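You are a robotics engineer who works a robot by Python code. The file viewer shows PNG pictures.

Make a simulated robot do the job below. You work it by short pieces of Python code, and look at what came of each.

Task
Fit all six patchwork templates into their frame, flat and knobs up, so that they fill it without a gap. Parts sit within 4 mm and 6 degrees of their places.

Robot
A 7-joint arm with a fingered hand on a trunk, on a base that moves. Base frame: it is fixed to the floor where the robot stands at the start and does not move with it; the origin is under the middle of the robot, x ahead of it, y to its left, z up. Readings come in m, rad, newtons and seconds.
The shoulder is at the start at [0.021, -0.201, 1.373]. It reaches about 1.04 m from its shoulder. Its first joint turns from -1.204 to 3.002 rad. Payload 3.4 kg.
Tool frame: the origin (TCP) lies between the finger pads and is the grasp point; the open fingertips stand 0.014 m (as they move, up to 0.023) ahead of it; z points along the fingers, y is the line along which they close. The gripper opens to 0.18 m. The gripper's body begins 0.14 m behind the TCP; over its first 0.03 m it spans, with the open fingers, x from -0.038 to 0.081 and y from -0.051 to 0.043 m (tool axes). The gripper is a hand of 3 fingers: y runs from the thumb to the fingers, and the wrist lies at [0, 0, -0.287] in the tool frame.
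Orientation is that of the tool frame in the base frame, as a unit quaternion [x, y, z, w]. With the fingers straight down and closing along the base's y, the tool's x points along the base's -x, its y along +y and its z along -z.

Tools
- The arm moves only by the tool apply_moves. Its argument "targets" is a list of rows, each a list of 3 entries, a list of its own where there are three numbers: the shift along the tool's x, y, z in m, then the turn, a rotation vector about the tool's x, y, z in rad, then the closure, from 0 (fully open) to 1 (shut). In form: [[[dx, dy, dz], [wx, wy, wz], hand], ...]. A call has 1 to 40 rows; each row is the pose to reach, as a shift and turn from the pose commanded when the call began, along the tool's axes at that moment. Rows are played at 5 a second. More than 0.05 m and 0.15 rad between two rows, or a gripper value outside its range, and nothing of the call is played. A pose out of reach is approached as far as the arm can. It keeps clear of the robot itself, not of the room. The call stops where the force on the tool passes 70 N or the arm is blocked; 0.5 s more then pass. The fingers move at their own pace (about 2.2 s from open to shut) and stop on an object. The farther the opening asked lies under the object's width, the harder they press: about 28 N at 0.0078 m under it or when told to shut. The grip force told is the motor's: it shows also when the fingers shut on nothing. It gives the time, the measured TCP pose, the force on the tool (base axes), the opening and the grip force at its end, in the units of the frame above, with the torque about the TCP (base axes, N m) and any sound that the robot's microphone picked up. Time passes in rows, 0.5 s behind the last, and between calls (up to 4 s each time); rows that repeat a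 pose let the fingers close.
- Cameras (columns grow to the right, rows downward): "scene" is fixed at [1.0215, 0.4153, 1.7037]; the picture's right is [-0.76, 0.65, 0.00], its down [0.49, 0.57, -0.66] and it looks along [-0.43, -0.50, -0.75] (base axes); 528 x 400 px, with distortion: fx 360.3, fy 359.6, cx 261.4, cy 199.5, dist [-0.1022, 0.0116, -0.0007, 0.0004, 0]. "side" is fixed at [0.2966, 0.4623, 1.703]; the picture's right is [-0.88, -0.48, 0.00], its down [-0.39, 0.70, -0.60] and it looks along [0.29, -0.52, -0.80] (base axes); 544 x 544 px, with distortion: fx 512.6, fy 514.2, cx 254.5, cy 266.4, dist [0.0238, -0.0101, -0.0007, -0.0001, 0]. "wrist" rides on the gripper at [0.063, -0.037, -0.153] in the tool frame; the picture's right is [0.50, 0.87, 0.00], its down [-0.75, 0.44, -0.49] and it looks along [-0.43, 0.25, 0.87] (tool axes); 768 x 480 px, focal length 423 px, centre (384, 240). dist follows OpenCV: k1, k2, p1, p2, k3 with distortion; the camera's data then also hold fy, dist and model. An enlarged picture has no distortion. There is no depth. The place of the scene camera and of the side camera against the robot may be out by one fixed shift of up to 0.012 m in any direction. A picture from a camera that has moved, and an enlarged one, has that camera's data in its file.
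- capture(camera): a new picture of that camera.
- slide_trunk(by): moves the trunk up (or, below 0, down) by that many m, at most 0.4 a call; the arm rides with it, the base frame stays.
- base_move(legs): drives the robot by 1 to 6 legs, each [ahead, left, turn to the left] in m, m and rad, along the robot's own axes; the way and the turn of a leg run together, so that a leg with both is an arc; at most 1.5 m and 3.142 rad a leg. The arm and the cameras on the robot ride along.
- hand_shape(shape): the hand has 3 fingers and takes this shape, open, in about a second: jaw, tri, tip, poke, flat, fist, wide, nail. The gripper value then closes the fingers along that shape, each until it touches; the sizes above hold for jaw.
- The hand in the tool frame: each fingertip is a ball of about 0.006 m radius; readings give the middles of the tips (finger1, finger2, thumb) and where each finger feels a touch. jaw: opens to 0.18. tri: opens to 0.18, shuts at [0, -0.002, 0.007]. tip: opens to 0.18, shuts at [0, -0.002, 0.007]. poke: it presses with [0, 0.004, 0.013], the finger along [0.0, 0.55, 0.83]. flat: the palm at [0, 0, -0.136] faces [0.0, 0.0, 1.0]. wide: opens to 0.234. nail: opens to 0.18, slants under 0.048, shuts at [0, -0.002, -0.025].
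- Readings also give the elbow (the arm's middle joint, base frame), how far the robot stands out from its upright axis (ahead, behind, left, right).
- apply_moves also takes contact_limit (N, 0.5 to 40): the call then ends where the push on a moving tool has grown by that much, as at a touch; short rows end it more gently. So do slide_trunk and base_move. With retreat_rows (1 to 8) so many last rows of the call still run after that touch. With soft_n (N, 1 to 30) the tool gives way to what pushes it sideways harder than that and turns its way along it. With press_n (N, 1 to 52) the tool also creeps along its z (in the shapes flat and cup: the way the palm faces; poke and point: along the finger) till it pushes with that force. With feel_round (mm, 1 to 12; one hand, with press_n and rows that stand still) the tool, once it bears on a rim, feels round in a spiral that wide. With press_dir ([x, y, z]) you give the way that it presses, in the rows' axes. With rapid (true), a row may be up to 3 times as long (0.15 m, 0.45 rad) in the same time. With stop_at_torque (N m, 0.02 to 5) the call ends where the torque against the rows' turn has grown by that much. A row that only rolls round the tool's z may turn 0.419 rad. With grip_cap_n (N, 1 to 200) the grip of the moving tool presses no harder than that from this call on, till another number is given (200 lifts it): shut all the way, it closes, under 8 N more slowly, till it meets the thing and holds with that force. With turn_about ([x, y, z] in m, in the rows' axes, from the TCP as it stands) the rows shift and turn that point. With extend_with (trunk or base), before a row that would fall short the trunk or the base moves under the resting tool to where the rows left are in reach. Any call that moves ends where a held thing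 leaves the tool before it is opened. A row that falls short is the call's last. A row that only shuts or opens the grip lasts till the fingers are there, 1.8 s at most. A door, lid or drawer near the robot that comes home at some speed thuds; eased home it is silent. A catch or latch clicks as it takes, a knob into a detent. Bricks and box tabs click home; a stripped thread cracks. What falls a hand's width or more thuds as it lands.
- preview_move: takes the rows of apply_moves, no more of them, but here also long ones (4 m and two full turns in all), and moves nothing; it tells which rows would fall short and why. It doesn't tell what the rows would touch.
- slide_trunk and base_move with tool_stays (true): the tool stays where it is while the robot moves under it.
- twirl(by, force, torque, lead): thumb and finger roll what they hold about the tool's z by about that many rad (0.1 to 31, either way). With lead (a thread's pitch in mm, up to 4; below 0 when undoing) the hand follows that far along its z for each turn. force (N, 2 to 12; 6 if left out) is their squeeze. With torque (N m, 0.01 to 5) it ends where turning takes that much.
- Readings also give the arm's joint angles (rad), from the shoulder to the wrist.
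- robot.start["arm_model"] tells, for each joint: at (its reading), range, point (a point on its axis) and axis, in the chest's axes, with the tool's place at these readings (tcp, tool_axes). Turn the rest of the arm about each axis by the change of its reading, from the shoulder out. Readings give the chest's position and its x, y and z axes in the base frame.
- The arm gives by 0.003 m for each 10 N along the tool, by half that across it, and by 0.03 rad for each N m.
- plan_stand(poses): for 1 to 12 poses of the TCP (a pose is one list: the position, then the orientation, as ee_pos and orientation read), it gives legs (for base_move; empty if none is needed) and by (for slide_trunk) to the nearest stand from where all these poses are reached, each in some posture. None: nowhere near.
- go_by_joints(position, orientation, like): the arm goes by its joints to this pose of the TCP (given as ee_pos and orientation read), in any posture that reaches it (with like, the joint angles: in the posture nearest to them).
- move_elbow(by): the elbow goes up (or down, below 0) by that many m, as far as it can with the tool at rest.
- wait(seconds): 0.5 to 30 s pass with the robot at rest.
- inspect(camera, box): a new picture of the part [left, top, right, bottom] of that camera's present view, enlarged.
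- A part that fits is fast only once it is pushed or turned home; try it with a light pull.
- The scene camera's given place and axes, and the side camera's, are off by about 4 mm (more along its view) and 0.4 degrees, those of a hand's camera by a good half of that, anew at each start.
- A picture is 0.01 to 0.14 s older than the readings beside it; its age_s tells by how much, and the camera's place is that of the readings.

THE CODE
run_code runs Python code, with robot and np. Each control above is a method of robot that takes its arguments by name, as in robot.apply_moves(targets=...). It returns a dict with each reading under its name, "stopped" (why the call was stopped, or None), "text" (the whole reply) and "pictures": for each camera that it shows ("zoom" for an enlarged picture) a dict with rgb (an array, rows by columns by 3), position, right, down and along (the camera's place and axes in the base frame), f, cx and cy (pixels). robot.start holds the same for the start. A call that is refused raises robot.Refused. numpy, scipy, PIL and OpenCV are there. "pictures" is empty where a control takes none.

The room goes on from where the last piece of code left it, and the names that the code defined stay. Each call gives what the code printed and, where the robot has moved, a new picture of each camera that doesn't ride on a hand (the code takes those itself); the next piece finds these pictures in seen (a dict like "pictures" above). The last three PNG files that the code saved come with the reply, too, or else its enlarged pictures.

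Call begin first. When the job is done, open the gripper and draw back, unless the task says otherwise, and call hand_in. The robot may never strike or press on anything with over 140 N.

Request:
begin()

```text
The code runs in /workdir/runs/start0.
time: 0.0
ee_pos: [0.3397, -0.4643, 1.1414]
orientation: [0.0, 1.0, 0.0, 0.001]
contact_force: [-0.4, -0.4, 0.9]
ft_torque: [-0.01, 0.01, 0.01]
gripper_width: 0.18
finger_force: 0.0
shape: jaw
fingertips: [[0.083, 0.0486, 0.0067], [-0.083, 0.0479, 0.0067], [0.0004, -0.0962, 0.0076]]
joint angles: [1.304, 1.688, -1.164, 1.96, -1.494, 1.688, 1.854]
elbow: [0.0077, -0.5874, 1.3897]
trunk travel left (down, up): [-0.479, 0.063]
robot x, y, heading: [0.0003, -0.0038, -0.0]
stands out: [0.432, 0.256, 0.236, 0.661]
chest position: [0.0016, -0.0079, 1.3723]
chest axes: [[1.0, 0.0, -0.0033], [0.0, 1.0, 0.0062], [0.0033, -0.0062, 1.0]]
at 0 s; pictures: scene, side
```

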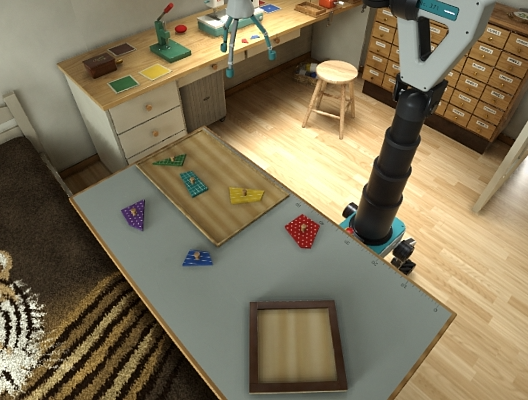

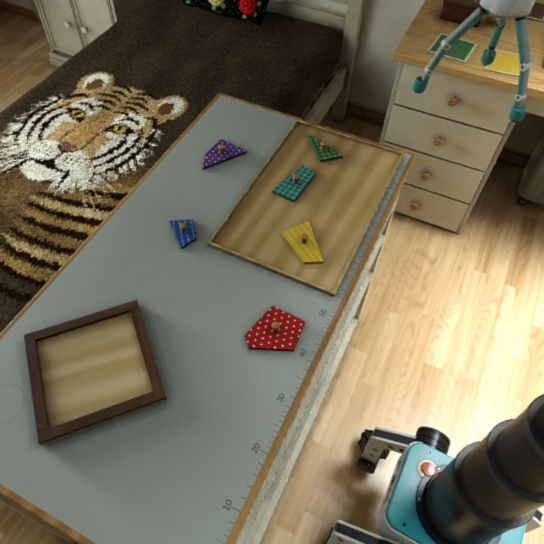

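```python
import json, os
from PIL import Image
print(robot.start.keys())
for k,v in robot.start.items():
    if k not in ('pictures','text'): print(k, v)
for k,p in robot.start['pictures'].items():
    print(k, {a:(b if a!='rgb' else b.shape) for a,b in p.items()})
z1=robot.inspect(camera='side', box=[10,280,190,460])
z2=robot.inspect(camera='side', box=[160,110,360,310])
z3=robot.inspect(camera='side', box=[225,280,325,380])
print(z1['text'])
print({a:(b if a!='rgb' else b.shape) for a,b in z1['pictures']['zoom'].items()})
```

```text
dict_keys(['stopped', 'text', 'time', 'ee_pos', 'orientation', 'contact_force', 'ft_torque', 'gripper_width', 'finger_force', 'shape', 'fingertips', 'joint angles', 'elbow', 'trunk travel left (down, up)', 'robot x, y, heading', 'stands out', 'chest position', 'chest axes', 'pictures', 'arm_model'])
stopped None
time 0.0
ee_pos [0.3397, -0.4643, 1.1414]
orientation [0.0, 1.0, 0.0, 0.001]
contact_force [-0.4, -0.4, 0.9]
ft_torque [-0.01, 0.01, 0.01]
gripper_width 0.18
finger_force 0.0
shape jaw
fingertips [[0.083, 0.0486, 0.0067], [-0.083, 0.0479, 0.0067], [0.0004, -0.0962, 0.0076]]
joint angles [1.304, 1.688, -1.164, 1.96, -1.494, 1.688, 1.854]
elbow [0.0077, -0.5874, 1.3897]
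trunk travel left (down, up) [-0.479, 0.063]
robot x, y, heading [0.0003, -0.0038, -0.0]
stands out [0.432, 0.256, 0.236, 0.661]
chest position [0.0016, -0.0079, 1.3723]
chest axes [[1.0, 0.0, -0.0033], [0.0, 1.0, 0.0062], [0.0033, -0.0062, 1.0]]
arm_model {'at': [1.30359, 1.68721, -1.16448, 1.96018, -1.4947, 1.68808, 1.85389], 'range': [[-1.15192, 2.96706], [-0.40143, 2.56563], [-2.56563, 2.56563], [0.03491, 2.51327], [-2.86234, 2.86234], [-2.00713, 2.00713], [-3.00197, 3.00197]], 'point': [[0.0184, -0.1175, 0.0013], [0.0184, -0.1924, 0.0018], [0.0055, -0.307, 0.006], [0.0069, -0.5779, 0.0205], [0.1239, -0.577, 0.0367], [0.3355, -0.4458, 0.0642], [0.3357, -0.4465, 0.0092]], 'axis': [[0.0, -1.0, 0.0062], [-0.2629, -0.006, -0.9648], [-0.1121, -0.993, 0.0367], [-0.1372, 0.0521, 0.9892], [0.9531, 0.2791, 0.1175], [-0.2796, 0.96, -0.0124], [0.0039, -0.0118, -0.9999]], 'slides': [False, False, False, False, False, False, False], 'tcp': [0.3367, -0.4492, -0.223], 'tool_axes': [[-1.0, -0.0003, -0.0039], [-0.0003, 0.9999, -0.0118], [0.0039, -0.0118, -0.9999]]}
scene {'position': array([1.0215, 0.4153, 1.7037]), 'right': array([-0.7596,  0.6504,  0.    ]), 'down': array([ 0.4865,  0.5682, -0.6636]), 'along': array([-0.4316, -0.5041, -0.7481]), 'f': 360.3, 'cx': 261.4, 'cy': 199.5, 'fy': 359.6, 'dist': array([-0.1022,  0.0116, -0.0007,  0.0004,  0.    ]), 'model': 'radial', 'age_s': 0.037, 'rgb': (400, 528, 3)}
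wrist {'position': array([ 0.2753, -0.5003,  1.2947]), 'right': array([-0.4996,  0.8663,  0.001 ]), 'down': array([0.754 , 0.4343, 0.4927]), 'along': array([ 0.4264,  0.2469, -0.8701]), 'f': 423.4, 'cx': 384.0, 'cy': 240.0, 'age_s': 0.054, 'rgb': (480, 768, 3)}
side {'position': array([0.2966, 0.4623, 1.703 ]), 'right': array([-0.8765, -0.4814,  0.    ]), 'down': array([-0.3857,  0.7023, -0.5983]), 'along': array([ 0.288 , -0.5245, -0.8012]), 'f': 512.6, 'cx': 254.5, 'cy': 266.4, 'fy': 514.2, 'dist': array([ 0.0238, -0.0101, -0.0007, -0.0001,  0.    ]), 'model': 'radial', 'age_s': 0.023, 'rgb': (544, 544, 3)}
3.04 times; it has an f, cx and cy of its own
{'position': array([0.2966, 0.4623, 1.703 ]), 'right': array([-0.8765, -0.4814,  0.    ]), 'down': array([-0.3857,  0.7023, -0.5983]), 'along': array([ 0.288 , -0.5245, -0.8012]), 'f': 1557.5, 'cx': 739.3, 'cy': -41.1, 'age_s': 0.023, 'rgb': (544, 544, 3)}
at 0 s; pictures: 002_zoom.png, 003_zoom.png, 004_zoom.png
```

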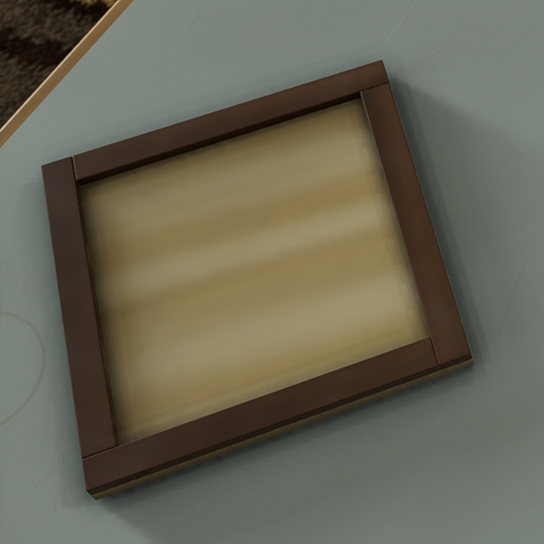

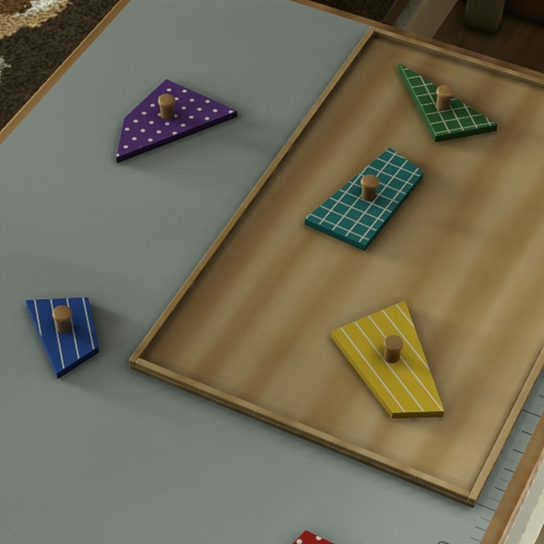

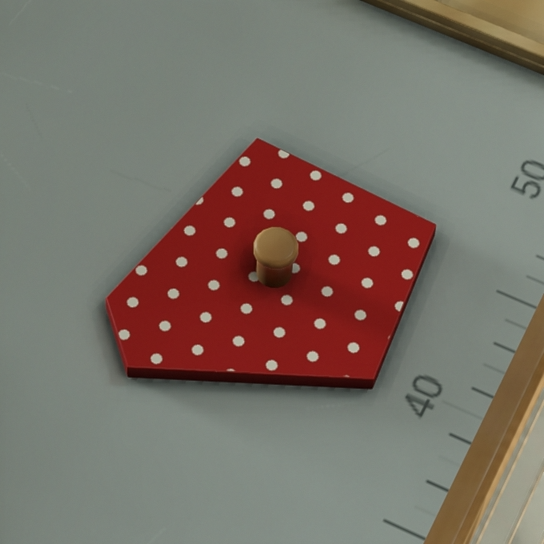

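```python
import cv2
from scipy.spatial.transform import Rotation as Rot
def ray(p,uv):
    uv=np.atleast_2d(np.array(uv,float))
    fx=p['f']; fy=p.get('fy',fx)
    if 'dist' in p and p['dist'] is not None:
        K=np.array([[fx,0,p['cx']],[0,fy,p['cy']],[0,0,1]])
        n=cv2.undistortPoints(uv.reshape(-1,1,2),K,np.array(p['dist'])).reshape(-1,2)
    else:
        n=np.c_[(uv[:,0]-p['cx'])/fx,(uv[:,1]-p['cy'])/fy]
    d=n[:,:1]*np.array(p['right'])+n[:,1:]*np.array(p['down'])+np.array(p['along'])
    return d
def onz(p,uv,z):
    d=ray(p,uv); o=np.array(p['position'])
    return o+d*((z-o[2])/d[:,2])[:,None]
def proj(p,X):
    X=np.atleast_2d(X)-np.array(p['position'])
    x=X@np.array(p['right']);y=X@np.array(p['down']);z=X@np.array(p['along'])
    x=x/z;y=y/z
    if 'dist' in p and p['dist'] is not None:
        k1,k2,p1,p2,k3=p['dist']; r2=x*x+y*y; s=1+k1*r2+k2*r2**2+k3*r2**3
        x,y=x*s+2*p1*x*y+p2*(r2+2*x*x), y*s+p1*(r2+2*y*y)+2*p2*x*y
    return np.c_[p['f']*x+p['cx'],p.get('fy',p['f'])*y+p['cy']]
def tri(obs):
    A=np.zeros((3,3));b=np.zeros(3)
    for p,uv in obs:
        d=ray(p,uv)[0];d/=np.linalg.norm(d);M=np.eye(3)-np.outer(d,d);A+=M;b+=M@np.array(p['position'])
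    X=np.linalg.solve(A,b)
    res=[]
    for p,uv in obs:
        d=ray(p,uv)[0];d/=np.linalg.norm(d);M=np.eye(3)-np.outer(d,d);res.append(np.linalg.norm(M@(X-p['position'])))
    return X,res
np.set_printoptions(precision=4,suppress=True,linewidth=160)
Z={}
Z['side_frame']=z1['pictures']['zoom']; Z['side_tray']=z2['pictures']['zoom']; Z['side_red']=z3['pictures']['zoom']
Z['scene_frame']=robot.inspect(camera='scene', box=[230,290,370,400])['pictures']['zoom']
Z['scene_tray']=robot.inspect(camera='scene', box=[110,140,280,275])['pictures']['zoom']
Z['scene_red']=robot.inspect(camera='scene', box=[258,197,346,264])['pictures']['zoom']
```

```text
at 0 s; pictures: 005_zoom.png, 006_zoom.png, 007_zoom.png
```

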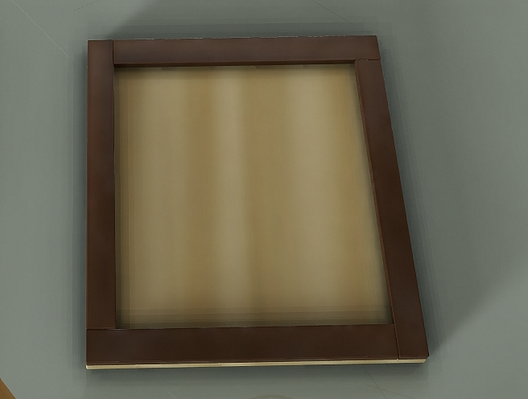

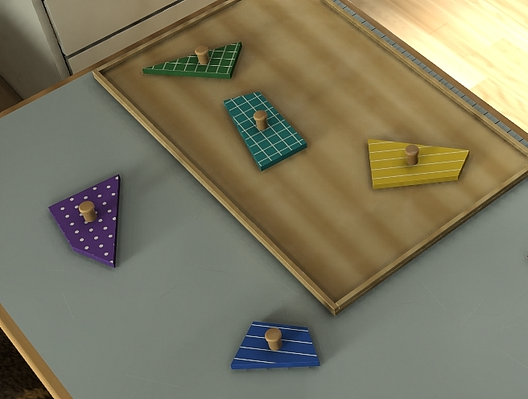

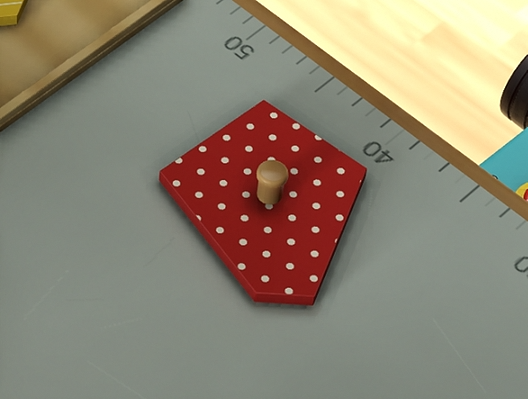

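```python
kn={'red':[('side_red',(276,245)),('scene_red',(272,172))],
'purple':[('side_tray',(166,100)),('scene_tray',(86,207))],
'blue':[('side_tray',(62,313)),('scene_tray',(273,334))],
'green':[('side_tray',(444,91)),('scene_tray',(201,50))],
'teal':[('side_tray',(370,181)),('scene_tray',(260,115))],
'yellow':[('side_tray',(393,342)),('scene_tray',(412,149))]}
K0={}
for k,o in kn.items():
    X,r=tri([(Z[a],b) for a,b in o]);K0[k]=X;print(k,X,np.array(r))
for a,b in [((258,138),(160,172)),((436,224),(264,100)),((374,379),(367,169)),((127,368),(314,296)),((106,299),(254,293))]:
    print('red',*tri([(Z['side_red'],a),(Z['scene_red'],b)]))
for a,b in [((383,61),(88,40)),((471,358),(377,36)),((86,490),(428,357)),((42,165),(86,362)),((361,93),(114,65)),((431,338),(355,60)),((117,445),(392,323)),((77,181),(116,328))]:
    print('frame',*tri([(Z['side_frame'],a),(Z['scene_frame'],b)]))
Image.fromarray(robot.start['pictures']['wrist']['rgb']).save('w.png')
```

```text
red [0.5012 0.003  0.8471] [0.0018 0.0018]
purple [ 0.8615 -0.3914  0.8432] [0.001 0.001]
blue [ 0.7992 -0.1237  0.8453] [0.0014 0.0014]
green [ 0.6378 -0.5224  0.8492] [0.002 0.002]
teal [ 0.6451 -0.3801  0.8497] [0.0018 0.0018]
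yellow [ 0.547  -0.221   0.8527] [0.0022 0.0022]
red [ 0.5329 -0.0448  0.827 ] [np.float64(0.001483346986791573), np.float64(0.0014833469867915824)]
red [ 0.4588 -0.0429  0.8281] [np.float64(0.001842188624394818), np.float64(0.0018421886243947664)]
red [0.4509 0.0244 0.8281] [np.float64(0.0017458145133515668), np.float64(0.0017458145133515623)]
red [0.5286 0.0621 0.8286] [np.float64(0.0020453734537153197), np.float64(0.0020453734537152555)]
red [0.549  0.041  0.8271] [np.float64(0.0020632606710895246), np.float64(0.002063260671089454)]
frame [0.7747 0.0811 0.8359] [np.float64(0.0010878114633059398), np.float64(0.0010878114633060037)]
frame [0.6053 0.2232 0.8369] [np.float64(0.0016966894255376747), np.float64(0.0016966894255376723)]
frame [0.7471 0.3909 0.839 ] [np.float64(2.8059632755132965e-05), np.float64(2.8059632755170434e-05)]
frame [0.9154 0.2499 0.8374] [np.float64(5.173515908378183e-05), np.float64(5.173515908380256e-05)]
frame [0.7724 0.1086 0.8356] [np.float64(0.0005480190199288917), np.float64(0.0005480190199290064)]
frame [0.6327 0.225  0.8375] [np.float64(0.0012063378220176558), np.float64(0.0012063378220176129)]
frame [0.7495 0.363  0.8389] [np.float64(0.0004929336794532223), np.float64(0.00049293367945325)]
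frame [0.888  0.2476 0.8374] [np.float64(0.00026178447892433567), np.float64(0.00026178447892434505)]
at 0 s; pictures: w.png
```

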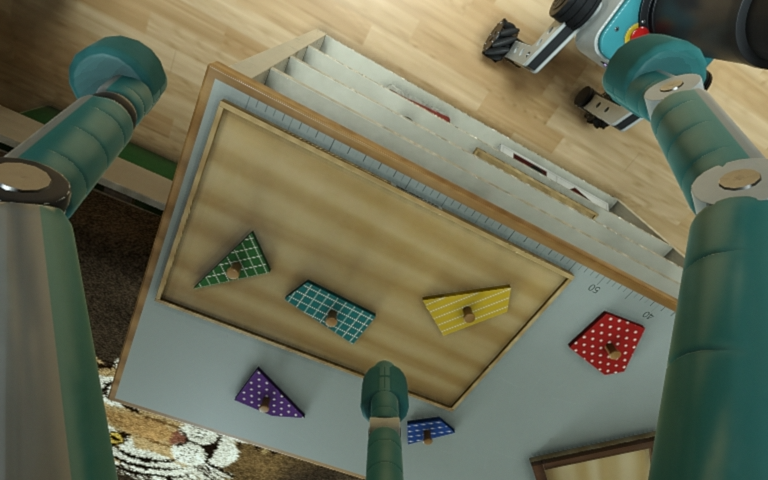

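```python
side=robot.start['pictures']['side']
ZS={}
for k,X in K0.items():
    u,v=proj(side,X-[0,0,0.02])[0]
    ZS[k]=robot.inspect(camera='side',box=[int(u-45),int(v-45),int(u+45),int(v+45)])['pictures']['zoom']
ks=list(K0)
for i in range(3):
    Image.fromarray(np.hstack([ZS[ks[2*i]]['rgb'],ZS[ks[2*i+1]]['rgb']])).save(f'p{i}.png')
print(ks)
```

```text
['red', 'purple', 'blue', 'green', 'teal', 'yellow']
at 0 s; pictures: p0.png, p1.png, p2.png
```

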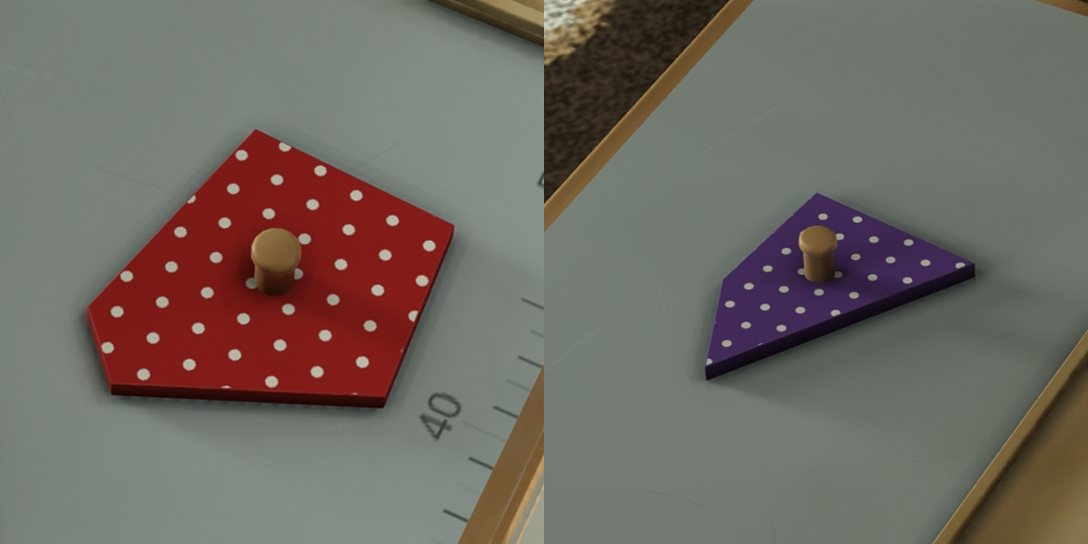

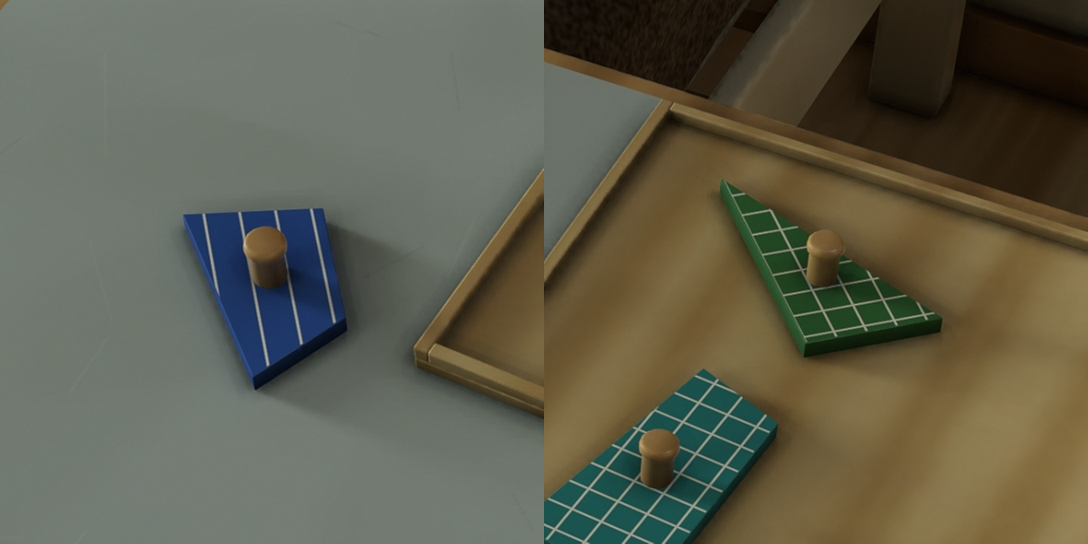

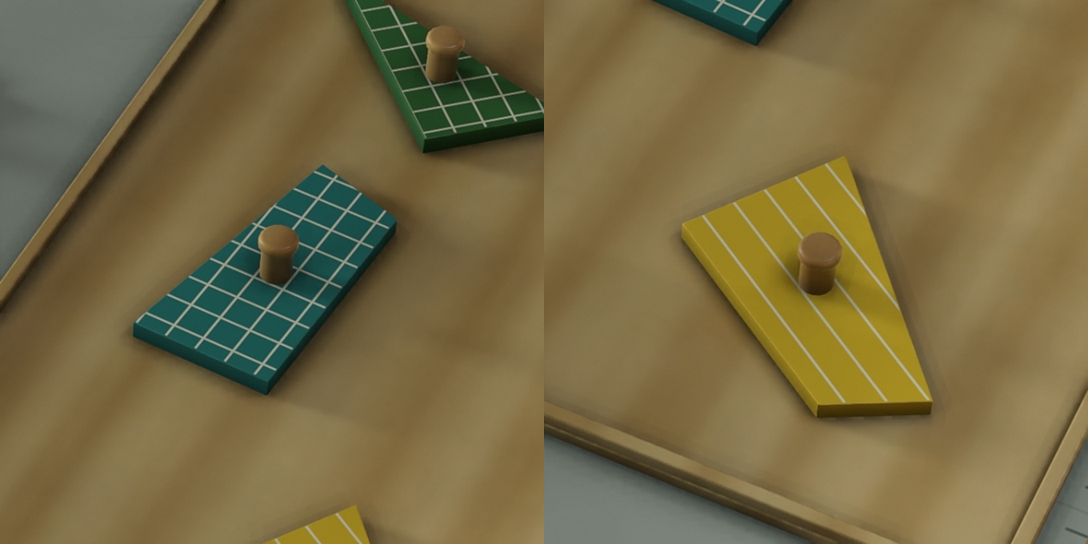

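```python
px={'red':[(255,129),(454,225),(385,396),(111,384),(88,308)],
'purple':[(817-544,193),(975-544,264),(706-544,366),(723-544,280)],
'blue':[(183,214),(324,208),(346,318),(254,376)],
'green':[(721-544,178),(942-544,318),(804-544,343)],
'teal':[(323,165),(396,219),(267,381),(133,323)],
'yellow':[(846-544,156),(932-544,401),(817-544,405),(682-544,225)]}
kb={'red':(276,246),'purple':(818-544,237),'blue':(265,241),'green':(826-544,241),'teal':(278,237),'yellow':(820-544,247)}
ztop={'red':.828,'purple':.828,'blue':.828,'green':.833,'teal':.833,'yellow':.833}
def area(P): return 0.5*np.sum(P[:,0]*np.roll(P[:,1],-1)-P[:,1]*np.roll(P[:,0],-1))
def cent(P):
    c=P[:,0]*np.roll(P[:,1],-1)-P[:,1]*np.roll(P[:,0],-1)
    return ((P+np.roll(P,-1,0))*c[:,None]).sum(0)/(3*c.sum())
def desc(P):
    e=np.roll(P,-1,0)-P; L=np.linalg.norm(e,axis=1); a=np.arctan2(e[:,1],e[:,0])
    ang=180-np.degrees((a-np.roll(a,1)+np.pi)%(2*np.pi)-np.pi)
    return L*1000,ang
PW={}
for k in px:
    P=onz(ZS[k],px[k],ztop[k])[:,:2]
    if area(P)<0:P=P[::-1]
    PW[k]=P
    L,a=desc(P)
    print(k,'area',area(P)*1e6,'L',L.round(1),'ang',a.round(1),'cent',cent(P),'knob',onz(ZS[k],kb[k],ztop[k]+.02)[0])
print(sum(area(P) for P in PW.values())**.5)
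F=onz(Z['side_frame'],[(361,93),(431,338),(117,445),(77,181)],0.837)[:,:2]
if area(F)<0:F=F[::-1]
print(F,desc(F))
col={'red':(200,30,30),'purple':(120,50,180),'blue':(40,70,200),'green':(30,140,40),'teal':(20,150,150),'yellow':(220,190,30)}
im=np.full((700,1050,3),255,np.uint8)
for i,(k,P) in enumerate(PW.items()):
    Q=(P-cent(P))*2200*[1,-1]+[175+350*(i%3),175+350*(i//3)]
    cv2.fillPoly(im,[Q.astype(np.int32)],col[k])
    L,a=desc(P)
    for j in range(len(P)):
        cv2.putText(im,f'{j}:{a[j]:.0f}',tuple(Q[j].astype(int)),0,.5,(0,0,0))
        cv2.putText(im,f'{L[j]:.0f}',tuple(((Q[j]+Q[(j+1)%len(P)])/2).astype(int)),0,.5,(255,0,255))
Image.fromarray(im).save('a.png')
```

```text
red area 7661.709850605674 L [28.2 86.3 67.1 74.1 87.2] ang [125.4 108.3 109.4  97.8  99. ] cent [0.501  0.0054] knob [0.5014 0.0049 0.848 ]
purple area 5559.373813497554 L [ 52.9 126.7  82.6  67.4] ang [150.6  55.9  63.6  89.9] cent [ 0.8583 -0.3871] knob [ 0.8582 -0.3868  0.848 ]
blue area 3138.216163679198 L [41.6 55.4 53.  85.2] ang [ 72.1 118.5  99.2  70.2] cent [ 0.7981 -0.1217] knob [ 0.7979 -0.1212  0.848 ]
green area 3315.2151762154967 L [ 60.6 125.1 109.3] ang [90.1 60.9 29. ] cent [ 0.6357 -0.517 ] knob [ 0.6357 -0.5167  0.853 ]
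teal area 5750.303626662859 L [ 60.2 106.7  42.4 121.2] ang [ 80.3  90.3 107.2  82.2] cent [ 0.6439 -0.3754] knob [ 0.644  -0.3754  0.853 ]
yellow area 5734.790154174045 L [ 94.6  40.7 117.7  71.2] ang [ 90.2 115.8  81.2  72.8] cent [ 0.5465 -0.2182] knob [ 0.5465 -0.2184  0.853 ]
0.17652084518502292
[[0.8883 0.2477]
 [0.7505 0.3633]
 [0.6328 0.2261]
 [0.7716 0.1098]] (array([179.8109, 180.7525, 181.0296, 180.7092]), array([89.7465, 90.6397, 89.3495, 90.2642]))
at 0 s; pictures: a.png
```

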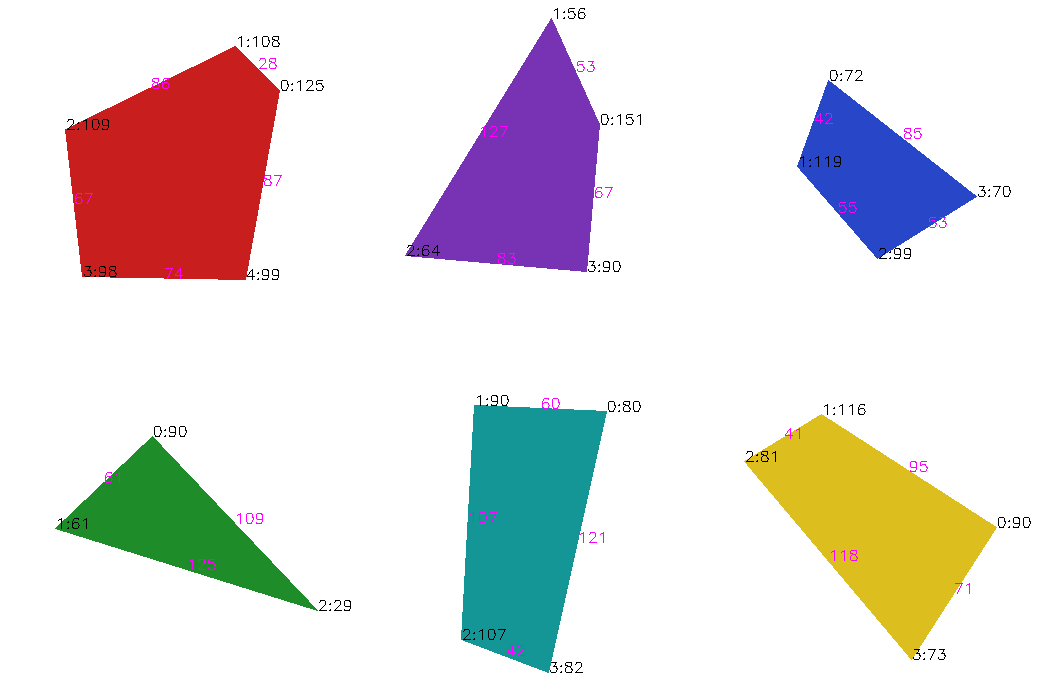

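```python
from scipy.optimize import least_squares
def R2(a): return np.array([[np.cos(a),-np.sin(a)],[np.sin(a),np.cos(a)]])
S=0.1805
SH={k:PW[k]-cent(PW[k]) for k in PW}
def cornerplace(k,vi,ci,g=0.001):
    P=SH[k]; e=P[(vi+1)%len(P)]-P[vi]
    a=ci*np.pi/2-np.arctan2(e[1],e[0])
    c=R2(ci*np.pi/2)@np.array([-S/2+g,-S/2+g])
    return np.r_[c-R2(a)@P[vi],a]
def place(k,q): return SH[k]@R2(q[2]).T+q[:2]
L0={'teal':cornerplace('teal',1,0),'yellow':cornerplace('yellow',0,1),'purple':cornerplace('purple',3,2),'green':cornerplace('green',0,3)}
P=SH['blue'];e=P[2]-P[1];a=-np.pi/2-np.arctan2(e[1],e[0]);L0['blue']=np.r_[np.array([-S/2+.001,0])-R2(a)@((P[1]+P[2])/2),a]
def draw(Lay,fn,sc=4000):
    im=np.full((800,800,3),255,np.uint8)
    T=lambda P:(P*sc*[1,-1]+400)
    cv2.polylines(im,[T(np.array([[-1,-1],[1,-1],[1,1],[-1,1]])*S/2).astype(np.int32)],True,(0,0,0))
    for k,q in Lay.items():
        Q=T(place(k,q));cv2.fillPoly(im,[(Q*16).astype(np.int32)],col[k],cv2.LINE_AA,4)
        c=T(q[:2]);cv2.circle(im,tuple(c.astype(int)),int(.007*sc),(150,110,60),-1)
        for j in range(len(Q)): cv2.putText(im,str(j),tuple((Q[j]*.85+c*.15).astype(int)),0,.5,(255,255,255))
    Image.fromarray(im).save(fn)
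from shapely.geometry import Polygon
```

```text
Traceback (most recent call last):
  File "code6", line 23, in <module>
    from shapely.geometry import Polygon
ModuleNotFoundError: No module named 'shapely'
at 0 s; pictures: none, as the robot has not moved
```

```python
def inter(A,B):
    return cv2.intersectConvexConvex((A*1000).astype(np.float32),(B*1000).astype(np.float32))[0]
best=[]
for a in np.radians(np.arange(0,360,2)):
    for x in np.arange(-.01,.04,.004):
        for y in np.arange(-.03,.02,.004):
            Q=place('red',np.array([x,y,a]))
            best.append((sum(inter(Q,place(k,q)) for k,q in L0.items() if k!='red'),x,y,a))
best.sort();print(best[:3])
L0['red']=np.array(best[0][1:]);draw(L0,'a.png')
def qdown(yaw): return (Rot.from_euler('z',yaw)*Rot.from_quat([0,1,0,0])).as_quat()
poses=[list(np.r_[cent(PW[k]),0.84,qdown(0)]) for k in PW]+[list(np.r_[x,y,0.84,qdown(0)]) for x,y in [(0.84,0.245),(0.755,0.32)]]
r=robot.plan_stand(poses=[[float(a) for a in p] for p in poses]);print(r['text'])
r=robot.plan_stand(poses=[[float(a) for a in p] for p in poses[-2:]]);print(r['text'])
r=robot.plan_stand(poses=[[float(a) for a in p] for p in poses[:6]]);print(r['text'])
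```

```text
[(0.0, np.float64(-0.002), np.float64(0.006000000000000005), np.float64(1.2915436464758039)), (12.777180671691895, np.float64(-0.002), np.float64(0.006000000000000005), np.float64(1.2566370614359172)), (19.37295436859131, np.float64(-0.002), np.float64(0.006000000000000005), np.float64(1.3264502315156905))]
legs: [[0.075, 0.075, 0.0], [0.0, 0.0, 0.524]]
by: -0.4
legs: [[0.075, 0.15, 0.0], [0.0, 0.0, 0.524]]
by: -0.4
legs: [[0.15, -0.225, 0.0]]
by: -0.4
at 0 s; pictures: scene, side, a.png
```

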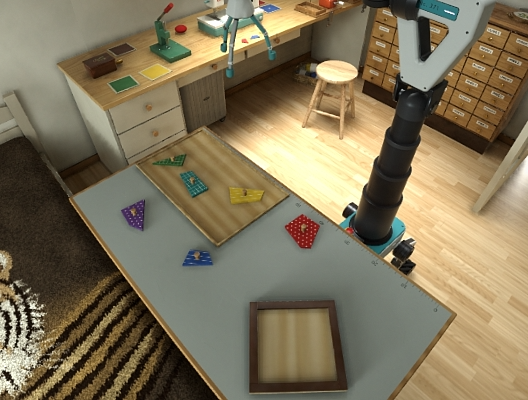

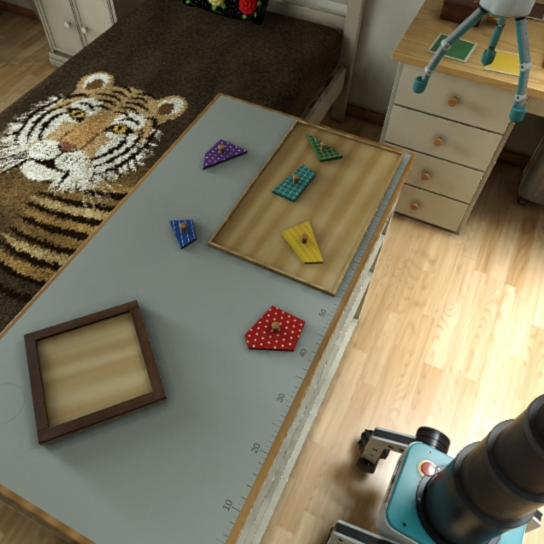

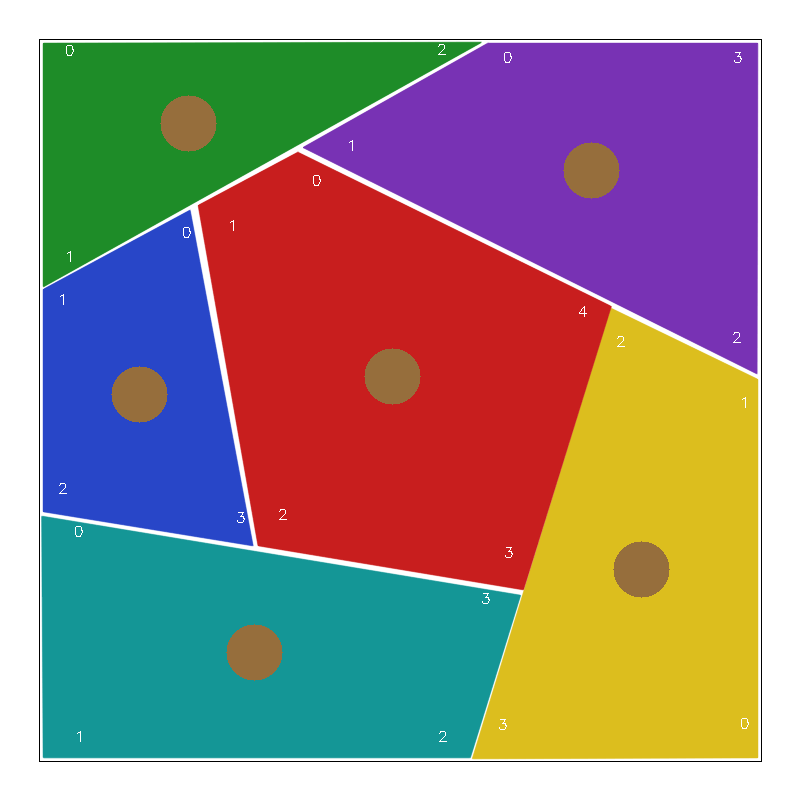

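```python
zz=robot.inspect(camera='side',box=[220,300,464,544])['pictures']['zoom']
print(onz(side,[(413,155),(335,305),(232,543),(220,93),(0,333),(0,490),(110,543)],0.82))
print(onz(side,[(360,462),(362,432),(325,530),(432,430)],0.05))
w0=robot.start['pictures']['wrist']
print(onz(w0,[(483,50),(578,100),(560,15)],0.05))
print(onz(w0,[(318,30),(325,36),(610,200),(682,257)],0.0))
zw=robot.inspect(camera='wrist',box=[230,0,730,312])
zs=robot.inspect(camera='scene',box=[280,0,528,300])
```

```text
[[ 0.4295 -0.6208  0.82  ]
 [ 0.4234 -0.1089  0.82  ]
 [ 0.3909  0.3619  0.82  ]
 [ 0.9976 -0.6092  0.82  ]
 [ 0.9712  0.2651  0.82  ]
 [ 0.7576  0.4755  0.82  ]
 [ 0.5543  0.4511  0.82  ]]
[[ 0.2354 -0.1116  0.05  ]
 [ 0.2646 -0.2026  0.05  ]
 [ 0.2536  0.1156  0.05  ]
 [ 0.0689 -0.3183  0.05  ]]
[[ 0.2425 -0.2099  0.05  ]
 [ 0.2128  0.1027  0.05  ]
 [ 0.0751 -0.0865  0.05  ]]
[[ 0.4267 -0.6206  0.    ]
 [ 0.4304 -0.5974  0.    ]
 [ 0.4004  0.4441  0.    ]
 [ 0.4354  0.8317  0.    ]]
at 0 s; pictures: 018_zoom.png, 019_zoom.png, 020_zoom.png
```

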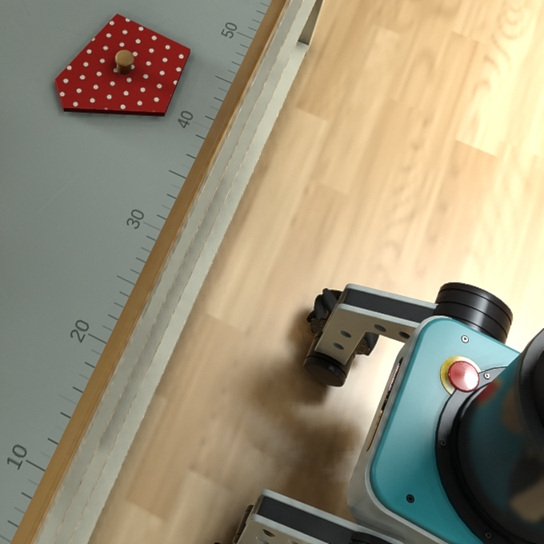

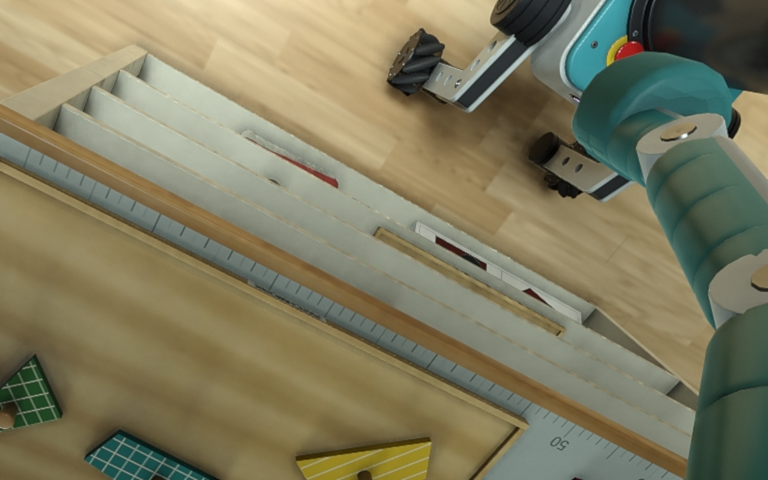

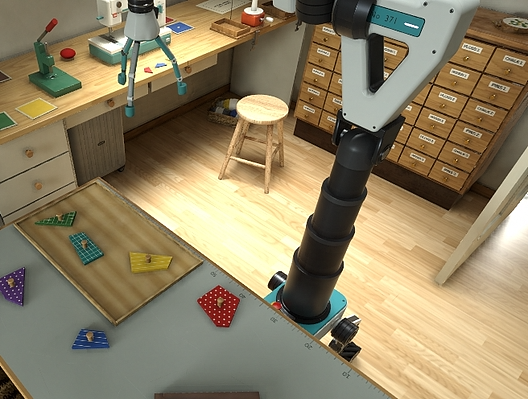

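```python
AM=robot.start['arm_model']
at=np.array(AM['at']);rng=np.array(AM['range']);pts=np.array(AM['point']);axs=np.array(AM['axis']);axs/=np.linalg.norm(axs,axis=1)[:,None]
tcp0=np.array(AM['tcp']);R0=Rot.from_matrix(np.array(AM['tool_axes']).T).as_matrix()
def fk(q):
    R=np.eye(3);t=np.zeros(3);P=[]
    for i in range(7):
        P.append(R@pts[i]+t)
        Ri=Rot.from_rotvec(axs[i]*(q[i]-at[i])).as_matrix()
        t=t+R@(pts[i]-Ri@pts[i]);R=R@Ri
    return R@tcp0+t,R@R0,np.array(P)
def Rdown(yaw): return Rot.from_quat(qdown(yaw)).as_matrix()
def ik(p,R,chest,Rc,q0,w=0.01):
    pc=Rc.T@(p-chest);Rt=Rc.T@R
    def f(q):
        a,b,_=fk(q);return np.r_[(a-pc)*5,Rot.from_matrix(b@Rt.T).as_rotvec(),w*(q-q0)]
    r=least_squares(f,np.clip(q0,rng[:,0]+.01,rng[:,1]-.01),bounds=(rng[:,0],rng[:,1]),max_nfev=40)
    return r.x,np.linalg.norm(r.fun[:6])
for bx,by,h,cz in [(0.10,-0.10,np.pi/2,1.30),(0.08,-0.06,1.35,1.28)]:
    print(bx,by,h,cz)
    Rc=Rot.from_euler('z',h).as_matrix();ch=np.array([bx,by,cz])
    for k,xy in list({k:cent(PW[k]) for k in PW}.items())+[('f1',(0.84,.245)),('f2',(.755,.32))]:
        q,e=ik(np.r_[xy,0.84],Rdown(0.3),ch,Rc,at)
        print(k,q.round(2),round(e,4),'elbow',(Rc@fk(q)[2][3]+ch).round(2))
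```

```text
0.1 -0.1 1.5707963267948966 1.3
red [ 1.72  2.32 -2.24  2.37 -2.06  1.27  3.  ] 0.0004 elbow [ 0.59 -0.32  1.25]
purple [ 1.67  2.57 -2.07  0.91 -1.35  1.18  1.16] 0.001 elbow [ 0.53 -0.39  1.26]
blue [ 1.58  2.41 -2.05  1.52 -1.55  1.11  1.95] 0.0002 elbow [ 0.57 -0.35  1.29]
green [ 1.12  2.57 -2.57  1.44 -1.06  0.73  1.32] 0.4012 elbow [ 0.52 -0.37  1.42]
teal [ 0.27  1.87 -2.57  1.7  -1.87 -0.72  2.9 ] 0.0015 elbow [ 0.67 -0.13  1.39]
yellow [ 0.98  2.57 -2.35  2.19 -1.79  0.4   2.39] 0.0004 elbow [ 0.52 -0.35  1.46]
f1 [ 0.92  1.51 -1.46  0.95 -1.26  1.12  2.2 ] 0.0001 elbow [ 0.67 -0.04  1.27]
f2 [ 0.97  1.41 -1.37  1.07 -1.46  1.19  2.47] 0.0001 elbow [ 0.67 -0.    1.26]
0.08 -0.06 1.35 1.28
red [ 1.49  2.03 -2.05  2.34 -1.94  1.16  3.  ] 0.0006 elbow [ 0.59 -0.31  1.28]
purple [ 1.86  2.35 -1.88  0.83 -1.66  1.37  1.15] 0.0003 elbow [ 0.51 -0.38  1.2 ]
blue [ 1.48  2.14 -1.99  1.47 -1.45  1.09  1.91] 0.0001 elbow [ 0.56 -0.34  1.29]
green [-0.08  1.61 -2.57  1.32 -1.75 -1.1   2.93] 0.0012 elbow [ 0.64 -0.2   1.28]
teal [ 1.06  2.57 -2.33  1.7  -0.98  0.58  1.24] 0.0007 elbow [ 0.43 -0.41  1.41]
yellow [ 0.15  2.2  -1.83  2.18 -1.8  -0.06  2.7 ] 0.0021 elbow [ 0.58 -0.19  1.48]
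f1 [ 1.03  1.28 -1.29  0.85 -1.52  1.3   2.16] 0.0002 elbow [ 0.65 -0.04  1.22]
f2 [ 1.08  1.19 -1.29  1.01 -1.62  1.33  2.42] 0.0001 elbow [ 0.64 -0.01  1.21]
at 0 s; pictures: none, as the robot has not moved
```

```python
import time
t0=time.time()
tg=list({k:cent(PW[k]) for k in PW}.items())+[('f1',(0.825,.245)),('f2',(.755,.30))]
for h in [0.6,0.9,1.2,1.45,1.57]:
  ext=max((R2(h)@np.array(c))[0] for c in [(0.275,-0.21),(0.275,0.21),(0.09,-0.236),(-0.256,-0.21)])
  bx=0.41-0.05-ext
  for by in [0.05,-0.05,-0.15,-0.22]:
    cz=1.22
    Rc=Rot.from_euler('z',h).as_matrix();ch=np.array([bx,by,cz]);out=[]
    for k,xy in tg:
        q,e=ik(np.r_[xy,0.84],Rdown(1.0),ch,Rc,at)
        m=np.minimum(q-rng[:,0],rng[:,1]-q)[:6]
        out.append(f'{k}:{m.min():.2f}({m.argmin()+1})'+('X' if e>0.01 else ''))
    print(h,round(bx,3),by,' '.join(out))
print(time.time()-t0)
```

```text
0.6 0.014 0.05 red:0.48(4) purple:0.05(3)X blue:0.54(6) green:0.75(2) teal:0.77(2) yellow:0.64(4) f1:0.03(4)X f2:0.15(4)
0.6 0.014 -0.05 red:0.47(6) purple:0.00(4)X blue:0.52(6) green:0.74(2) teal:0.76(6) yellow:0.58(4) f1:0.06(4)X f2:0.00(5)X
0.6 0.014 -0.15 red:0.43(6) purple:0.31(4) blue:0.51(6) green:0.78(6) teal:0.69(6) yellow:0.59(6) f1:0.06(4)X f2:0.01(5)X
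0.6 0.014 -0.22 red:0.42(6) purple:0.38(4) blue:0.52(6) green:0.75(6) teal:0.63(6) yellow:0.52(6) f1:0.07(4)X f2:0.00(5)X
0.9 0.025 0.05 red:0.31(4) purple:0.08(4)X blue:0.73(6) green:0.30(2) teal:0.32(2) yellow:0.28(2) f1:0.53(6) f2:0.51(6)
0.9 0.025 -0.05 red:0.41(4) purple:0.50(4) blue:0.65(6) green:0.28(2) teal:0.41(2) yellow:0.45(4) f1:0.00(4)X f2:0.27(4)
0.9 0.025 -0.15 red:0.51(6) purple:0.67(6) blue:0.57(6) green:0.34(2) teal:0.55(2) yellow:0.44(4) f1:0.04(4)X f2:0.03(4)X
0.9 0.025 -0.22 red:0.46(6) purple:0.64(6) blue:0.54(6) green:0.42(2) teal:0.67(2) yellow:0.48(4) f1:0.00(3)X f2:0.07(5)X
1.2 0.065 0.05 red:0.11(4) purple:0.39(4) blue:0.43(2) green:0.00(2) teal:0.00(2) yellow:0.00(2) f1:0.61(6) f2:0.59(6)
1.2 0.065 -0.05 red:0.18(4) purple:0.43(2) blue:0.59(2) green:0.00(2) teal:0.00(2) yellow:0.00(2) f1:0.54(6) f2:0.53(6)
1.2 0.065 -0.15 red:0.33(4) purple:0.50(2) blue:0.77(2) green:0.00(2) teal:0.02(2) yellow:0.24(4) f1:0.27(4) f2:0.48(4)
1.2 0.065 -0.22 red:0.47(4) purple:0.58(2) blue:0.73(6) green:0.00(2) teal:0.16(2) yellow:0.26(4) f1:0.02(4)X f2:0.03(4)X
1.45 0.115 0.05 red:0.00(2)X purple:0.05(2) blue:0.00(2) green:0.00(2)X teal:0.00(2)X yellow:0.20(2) f1:0.75(2) f2:0.77(6)
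1.45 0.115 -0.05 red:0.00(4)X purple:0.00(2) blue:0.14(2) green:0.00(2)X teal:0.00(2) yellow:0.17(2) f1:0.70(6) f2:0.66(6)
1.45 0.115 -0.15 red:0.11(4) purple:0.04(2) blue:0.35(2) green:0.00(2)X teal:0.00(2) yellow:0.00(2) f1:0.58(6) f2:0.56(6)
1.45 0.115 -0.22 red:0.25(4) purple:0.11(2) blue:0.51(2) green:0.00(2) teal:0.00(2) yellow:0.05(2) f1:0.54(6) f2:0.53(6)
1.57 0.124 0.05 red:0.00(2)X purple:0.00(2) blue:0.00(2) green:0.00(2)X teal:0.00(3)X yellow:0.00(3) f1:0.58(2) f2:0.65(2)
1.57 0.124 -0.05 red:0.00(4)X purple:0.00(2) blue:0.00(2) green:0.00(3)X teal:0.00(2)X yellow:0.13(2) f1:0.78(6) f2:0.74(6)
1.57 0.124 -0.15 red:0.06(4) purple:0.00(2) blue:0.16(2) green:0.00(2)X teal:0.00(2) yellow:0.00(2) f1:0.67(6) f2:0.62(6)
1.57 0.124 -0.22 red:0.19(4) purple:0.00(2) blue:0.32(2) green:0.00(2)X teal:0.00(2) yellow:0.00(2) f1:0.58(6) f2:0.56(6)
15.543767213821411
at 0 s; pictures: none, as the robot has not moved
```

```python
def show(r,keys=('stopped','ee_pos','orientation','contact_force','ft_torque','gripper_width','finger_force','joint angles')):
    print(' | '.join(f'{k}: {r.get(k)}' for k in keys))
r=robot.base_move(legs=[[0,0,1.05],[-0.0175,-0.062,0]])
print(r['text'])
r=robot.slide_trunk(by=-0.12)
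print(r['text'])
```

```text
time: 4.5
ee_pos: [0.6303, -0.0067, 1.1345]
orientation: [-0.49, 0.871, 0.006, -0.004]
contact_force: [0.1, -1.9, 0.2]
ft_torque: [0.03, -0.01, -0.03]
gripper_width: 0.18
finger_force: 0.0
shape: jaw
fingertips: [[0.083, 0.0486, 0.0067], [-0.083, 0.0479, 0.0067], [0.0004, -0.0962, 0.0076]]
joint angles: [1.309, 1.672, -1.152, 1.984, -1.497, 1.707, 1.895]
elbow: [0.5558, -0.3424, 1.3889]
trunk travel left (down, up): [-0.479, 0.063]
robot x, y, heading: [0.0473, -0.047, 1.027]
stands out: [0.431, 0.295, 0.259, 0.691]
chest position: [0.0797, -0.0666, 1.3707]
chest axes: [[0.5171, 0.8559, -0.0036], [-0.8555, 0.517, 0.0285], [0.0262, -0.0117, 0.9996]]
time: 6.7
ee_pos: [0.6142, 0.0019, 1.0244]
orientation: [-0.49, 0.872, -0.003, 0.002]
contact_force: [0.5, 0.1, 0.1]
ft_torque: [-0.05, -0.06, 0.02]
gripper_width: 0.18
finger_force: 0.0
shape: jaw
fingertips: [[0.083, 0.0486, 0.0067], [-0.083, 0.0479, 0.0067], [0.0004, -0.0962, 0.0076]]
joint angles: [0.728, 1.827, -0.709, 1.969, -1.389, 1.497, 1.799]
elbow: [0.538, -0.3473, 1.3272]
trunk travel left (down, up): [-0.359, 0.183]
robot x, y, heading: [0.0469, -0.0467, 1.027]
stands out: [0.43, 0.28, 0.257, 0.642]
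chest position: [0.0446, -0.0368, 1.2548]
chest axes: [[0.5169, 0.8555, -0.0312], [-0.856, 0.517, -0.0052], [0.0117, 0.0294, 0.9995]]
the hand was carried 0.018 m aside
at 7 s; pictures: scene, side
```

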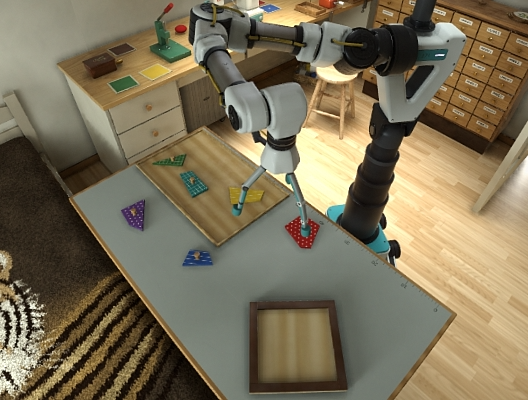

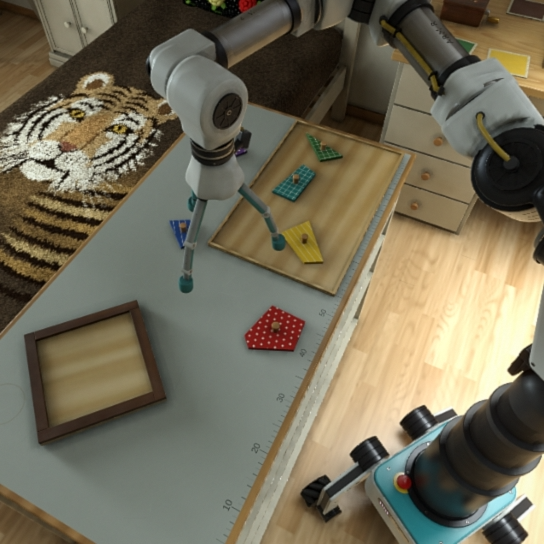

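```python
ST={'r':r,'g':0.0}
def upd(r):
    ST['r']=r; return r
def pose(r=None):
    r=r or ST['r']; return np.array(r['ee_pos']),Rot.from_quat(r['orientation']).as_matrix()
def yaw_of(R): 
    M=R@Rdown(0).T; return np.arctan2(M[1,0],M[0,0])
def grip(g,n=2,**kw):
    ST['g']=g; return upd(robot.apply_moves(targets=[[[0,0,0],[0,0,0],g]]*n,**kw))
r=upd(robot.hand_shape(shape='tip'));print(r['text'])
for g in [0.5,0.7,0.8,0.9]:
    r=grip(g);print(g,r['gripper_width'],r['fingertips'],r['ee_pos'])
w=robot.capture(camera='wrist');print(w['text'])
Image.fromarray(w['pictures']['wrist']['rgb']).save('w.png')
def zoomat(cam,X,half):
    p=robot.start['pictures'][cam];u,v=proj(p,X)[0];H,W=p['rgb'].shape[:2]
    hx=half;hy=half*H/W
    u=np.clip(u,hx,W-hx);v=np.clip(v,hy,H-hy)
    return robot.inspect(camera=cam,box=[int(round(u-hx)),int(round(v-hy)),int(round(u+hx)),int(round(v+hy))])['pictures']['zoom']
a=zoomat('side',pose()[0]+[0,0,.04],60);b=zoomat('scene',pose()[0]+[0,0,.04],60)
Image.fromarray(a['rgb']).save('a.png');Image.fromarray(b['rgb']).save('b.png')
```

```text
time: 7.6
ee_pos: [0.6209, -0.001, 1.0221]
orientation: [-0.49, 0.872, 0.001, 0.001]
contact_force: [0.0, -1.3, 0.1]
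ft_torque: [-0.02, -0.03, 0.01]
gripper_width: 0.18
finger_force: 0.0
shape: tip
fingertips: [[0.083, 0.0486, 0.0067], [-0.083, 0.0479, 0.0067], [0.0004, -0.0962, 0.0076]]
joint angles: [0.73, 1.829, -0.709, 1.97, -1.388, 1.497, 1.799]
elbow: [0.5418, -0.3475, 1.329]
trunk travel left (down, up): [-0.359, 0.183]
robot x, y, heading: [0.0495, -0.051, 1.03]
stands out: [0.43, 0.283, 0.256, 0.65]
chest position: [0.0532, -0.0401, 1.2543]
chest axes: [[0.5167, 0.8556, -0.0316], [-0.856, 0.517, 0.0012], [0.0174, 0.0264, 0.9995]]
0.5 0.09 [[0.0439, 0.0245, 0.0075], [-0.0435, 0.0251, 0.0084], [-0.0001, -0.0521, 0.0082]] [0.6201, -0.0013, 1.0228]
0.7 0.0541 [[0.0278, 0.0165, 0.0067], [-0.0275, 0.0168, 0.0064], [0.0002, -0.0327, 0.0064]] [0.6192, -0.0005, 1.0235]
0.8 0.0359 [[0.0211, 0.0116, 0.0066], [-0.021, 0.0117, 0.0071], [0.0003, -0.0241, 0.0066]] [0.6193, -0.0006, 1.0235]
0.9 0.018 [[0.0127, 0.0078, 0.0064], [-0.0134, 0.0078, 0.0069], [-0.0001, -0.0153, 0.0073]] [0.6192, -0.0005, 1.0235]
taken
at 15 s; pictures: scene, side, w.png, a.png, b.png
```

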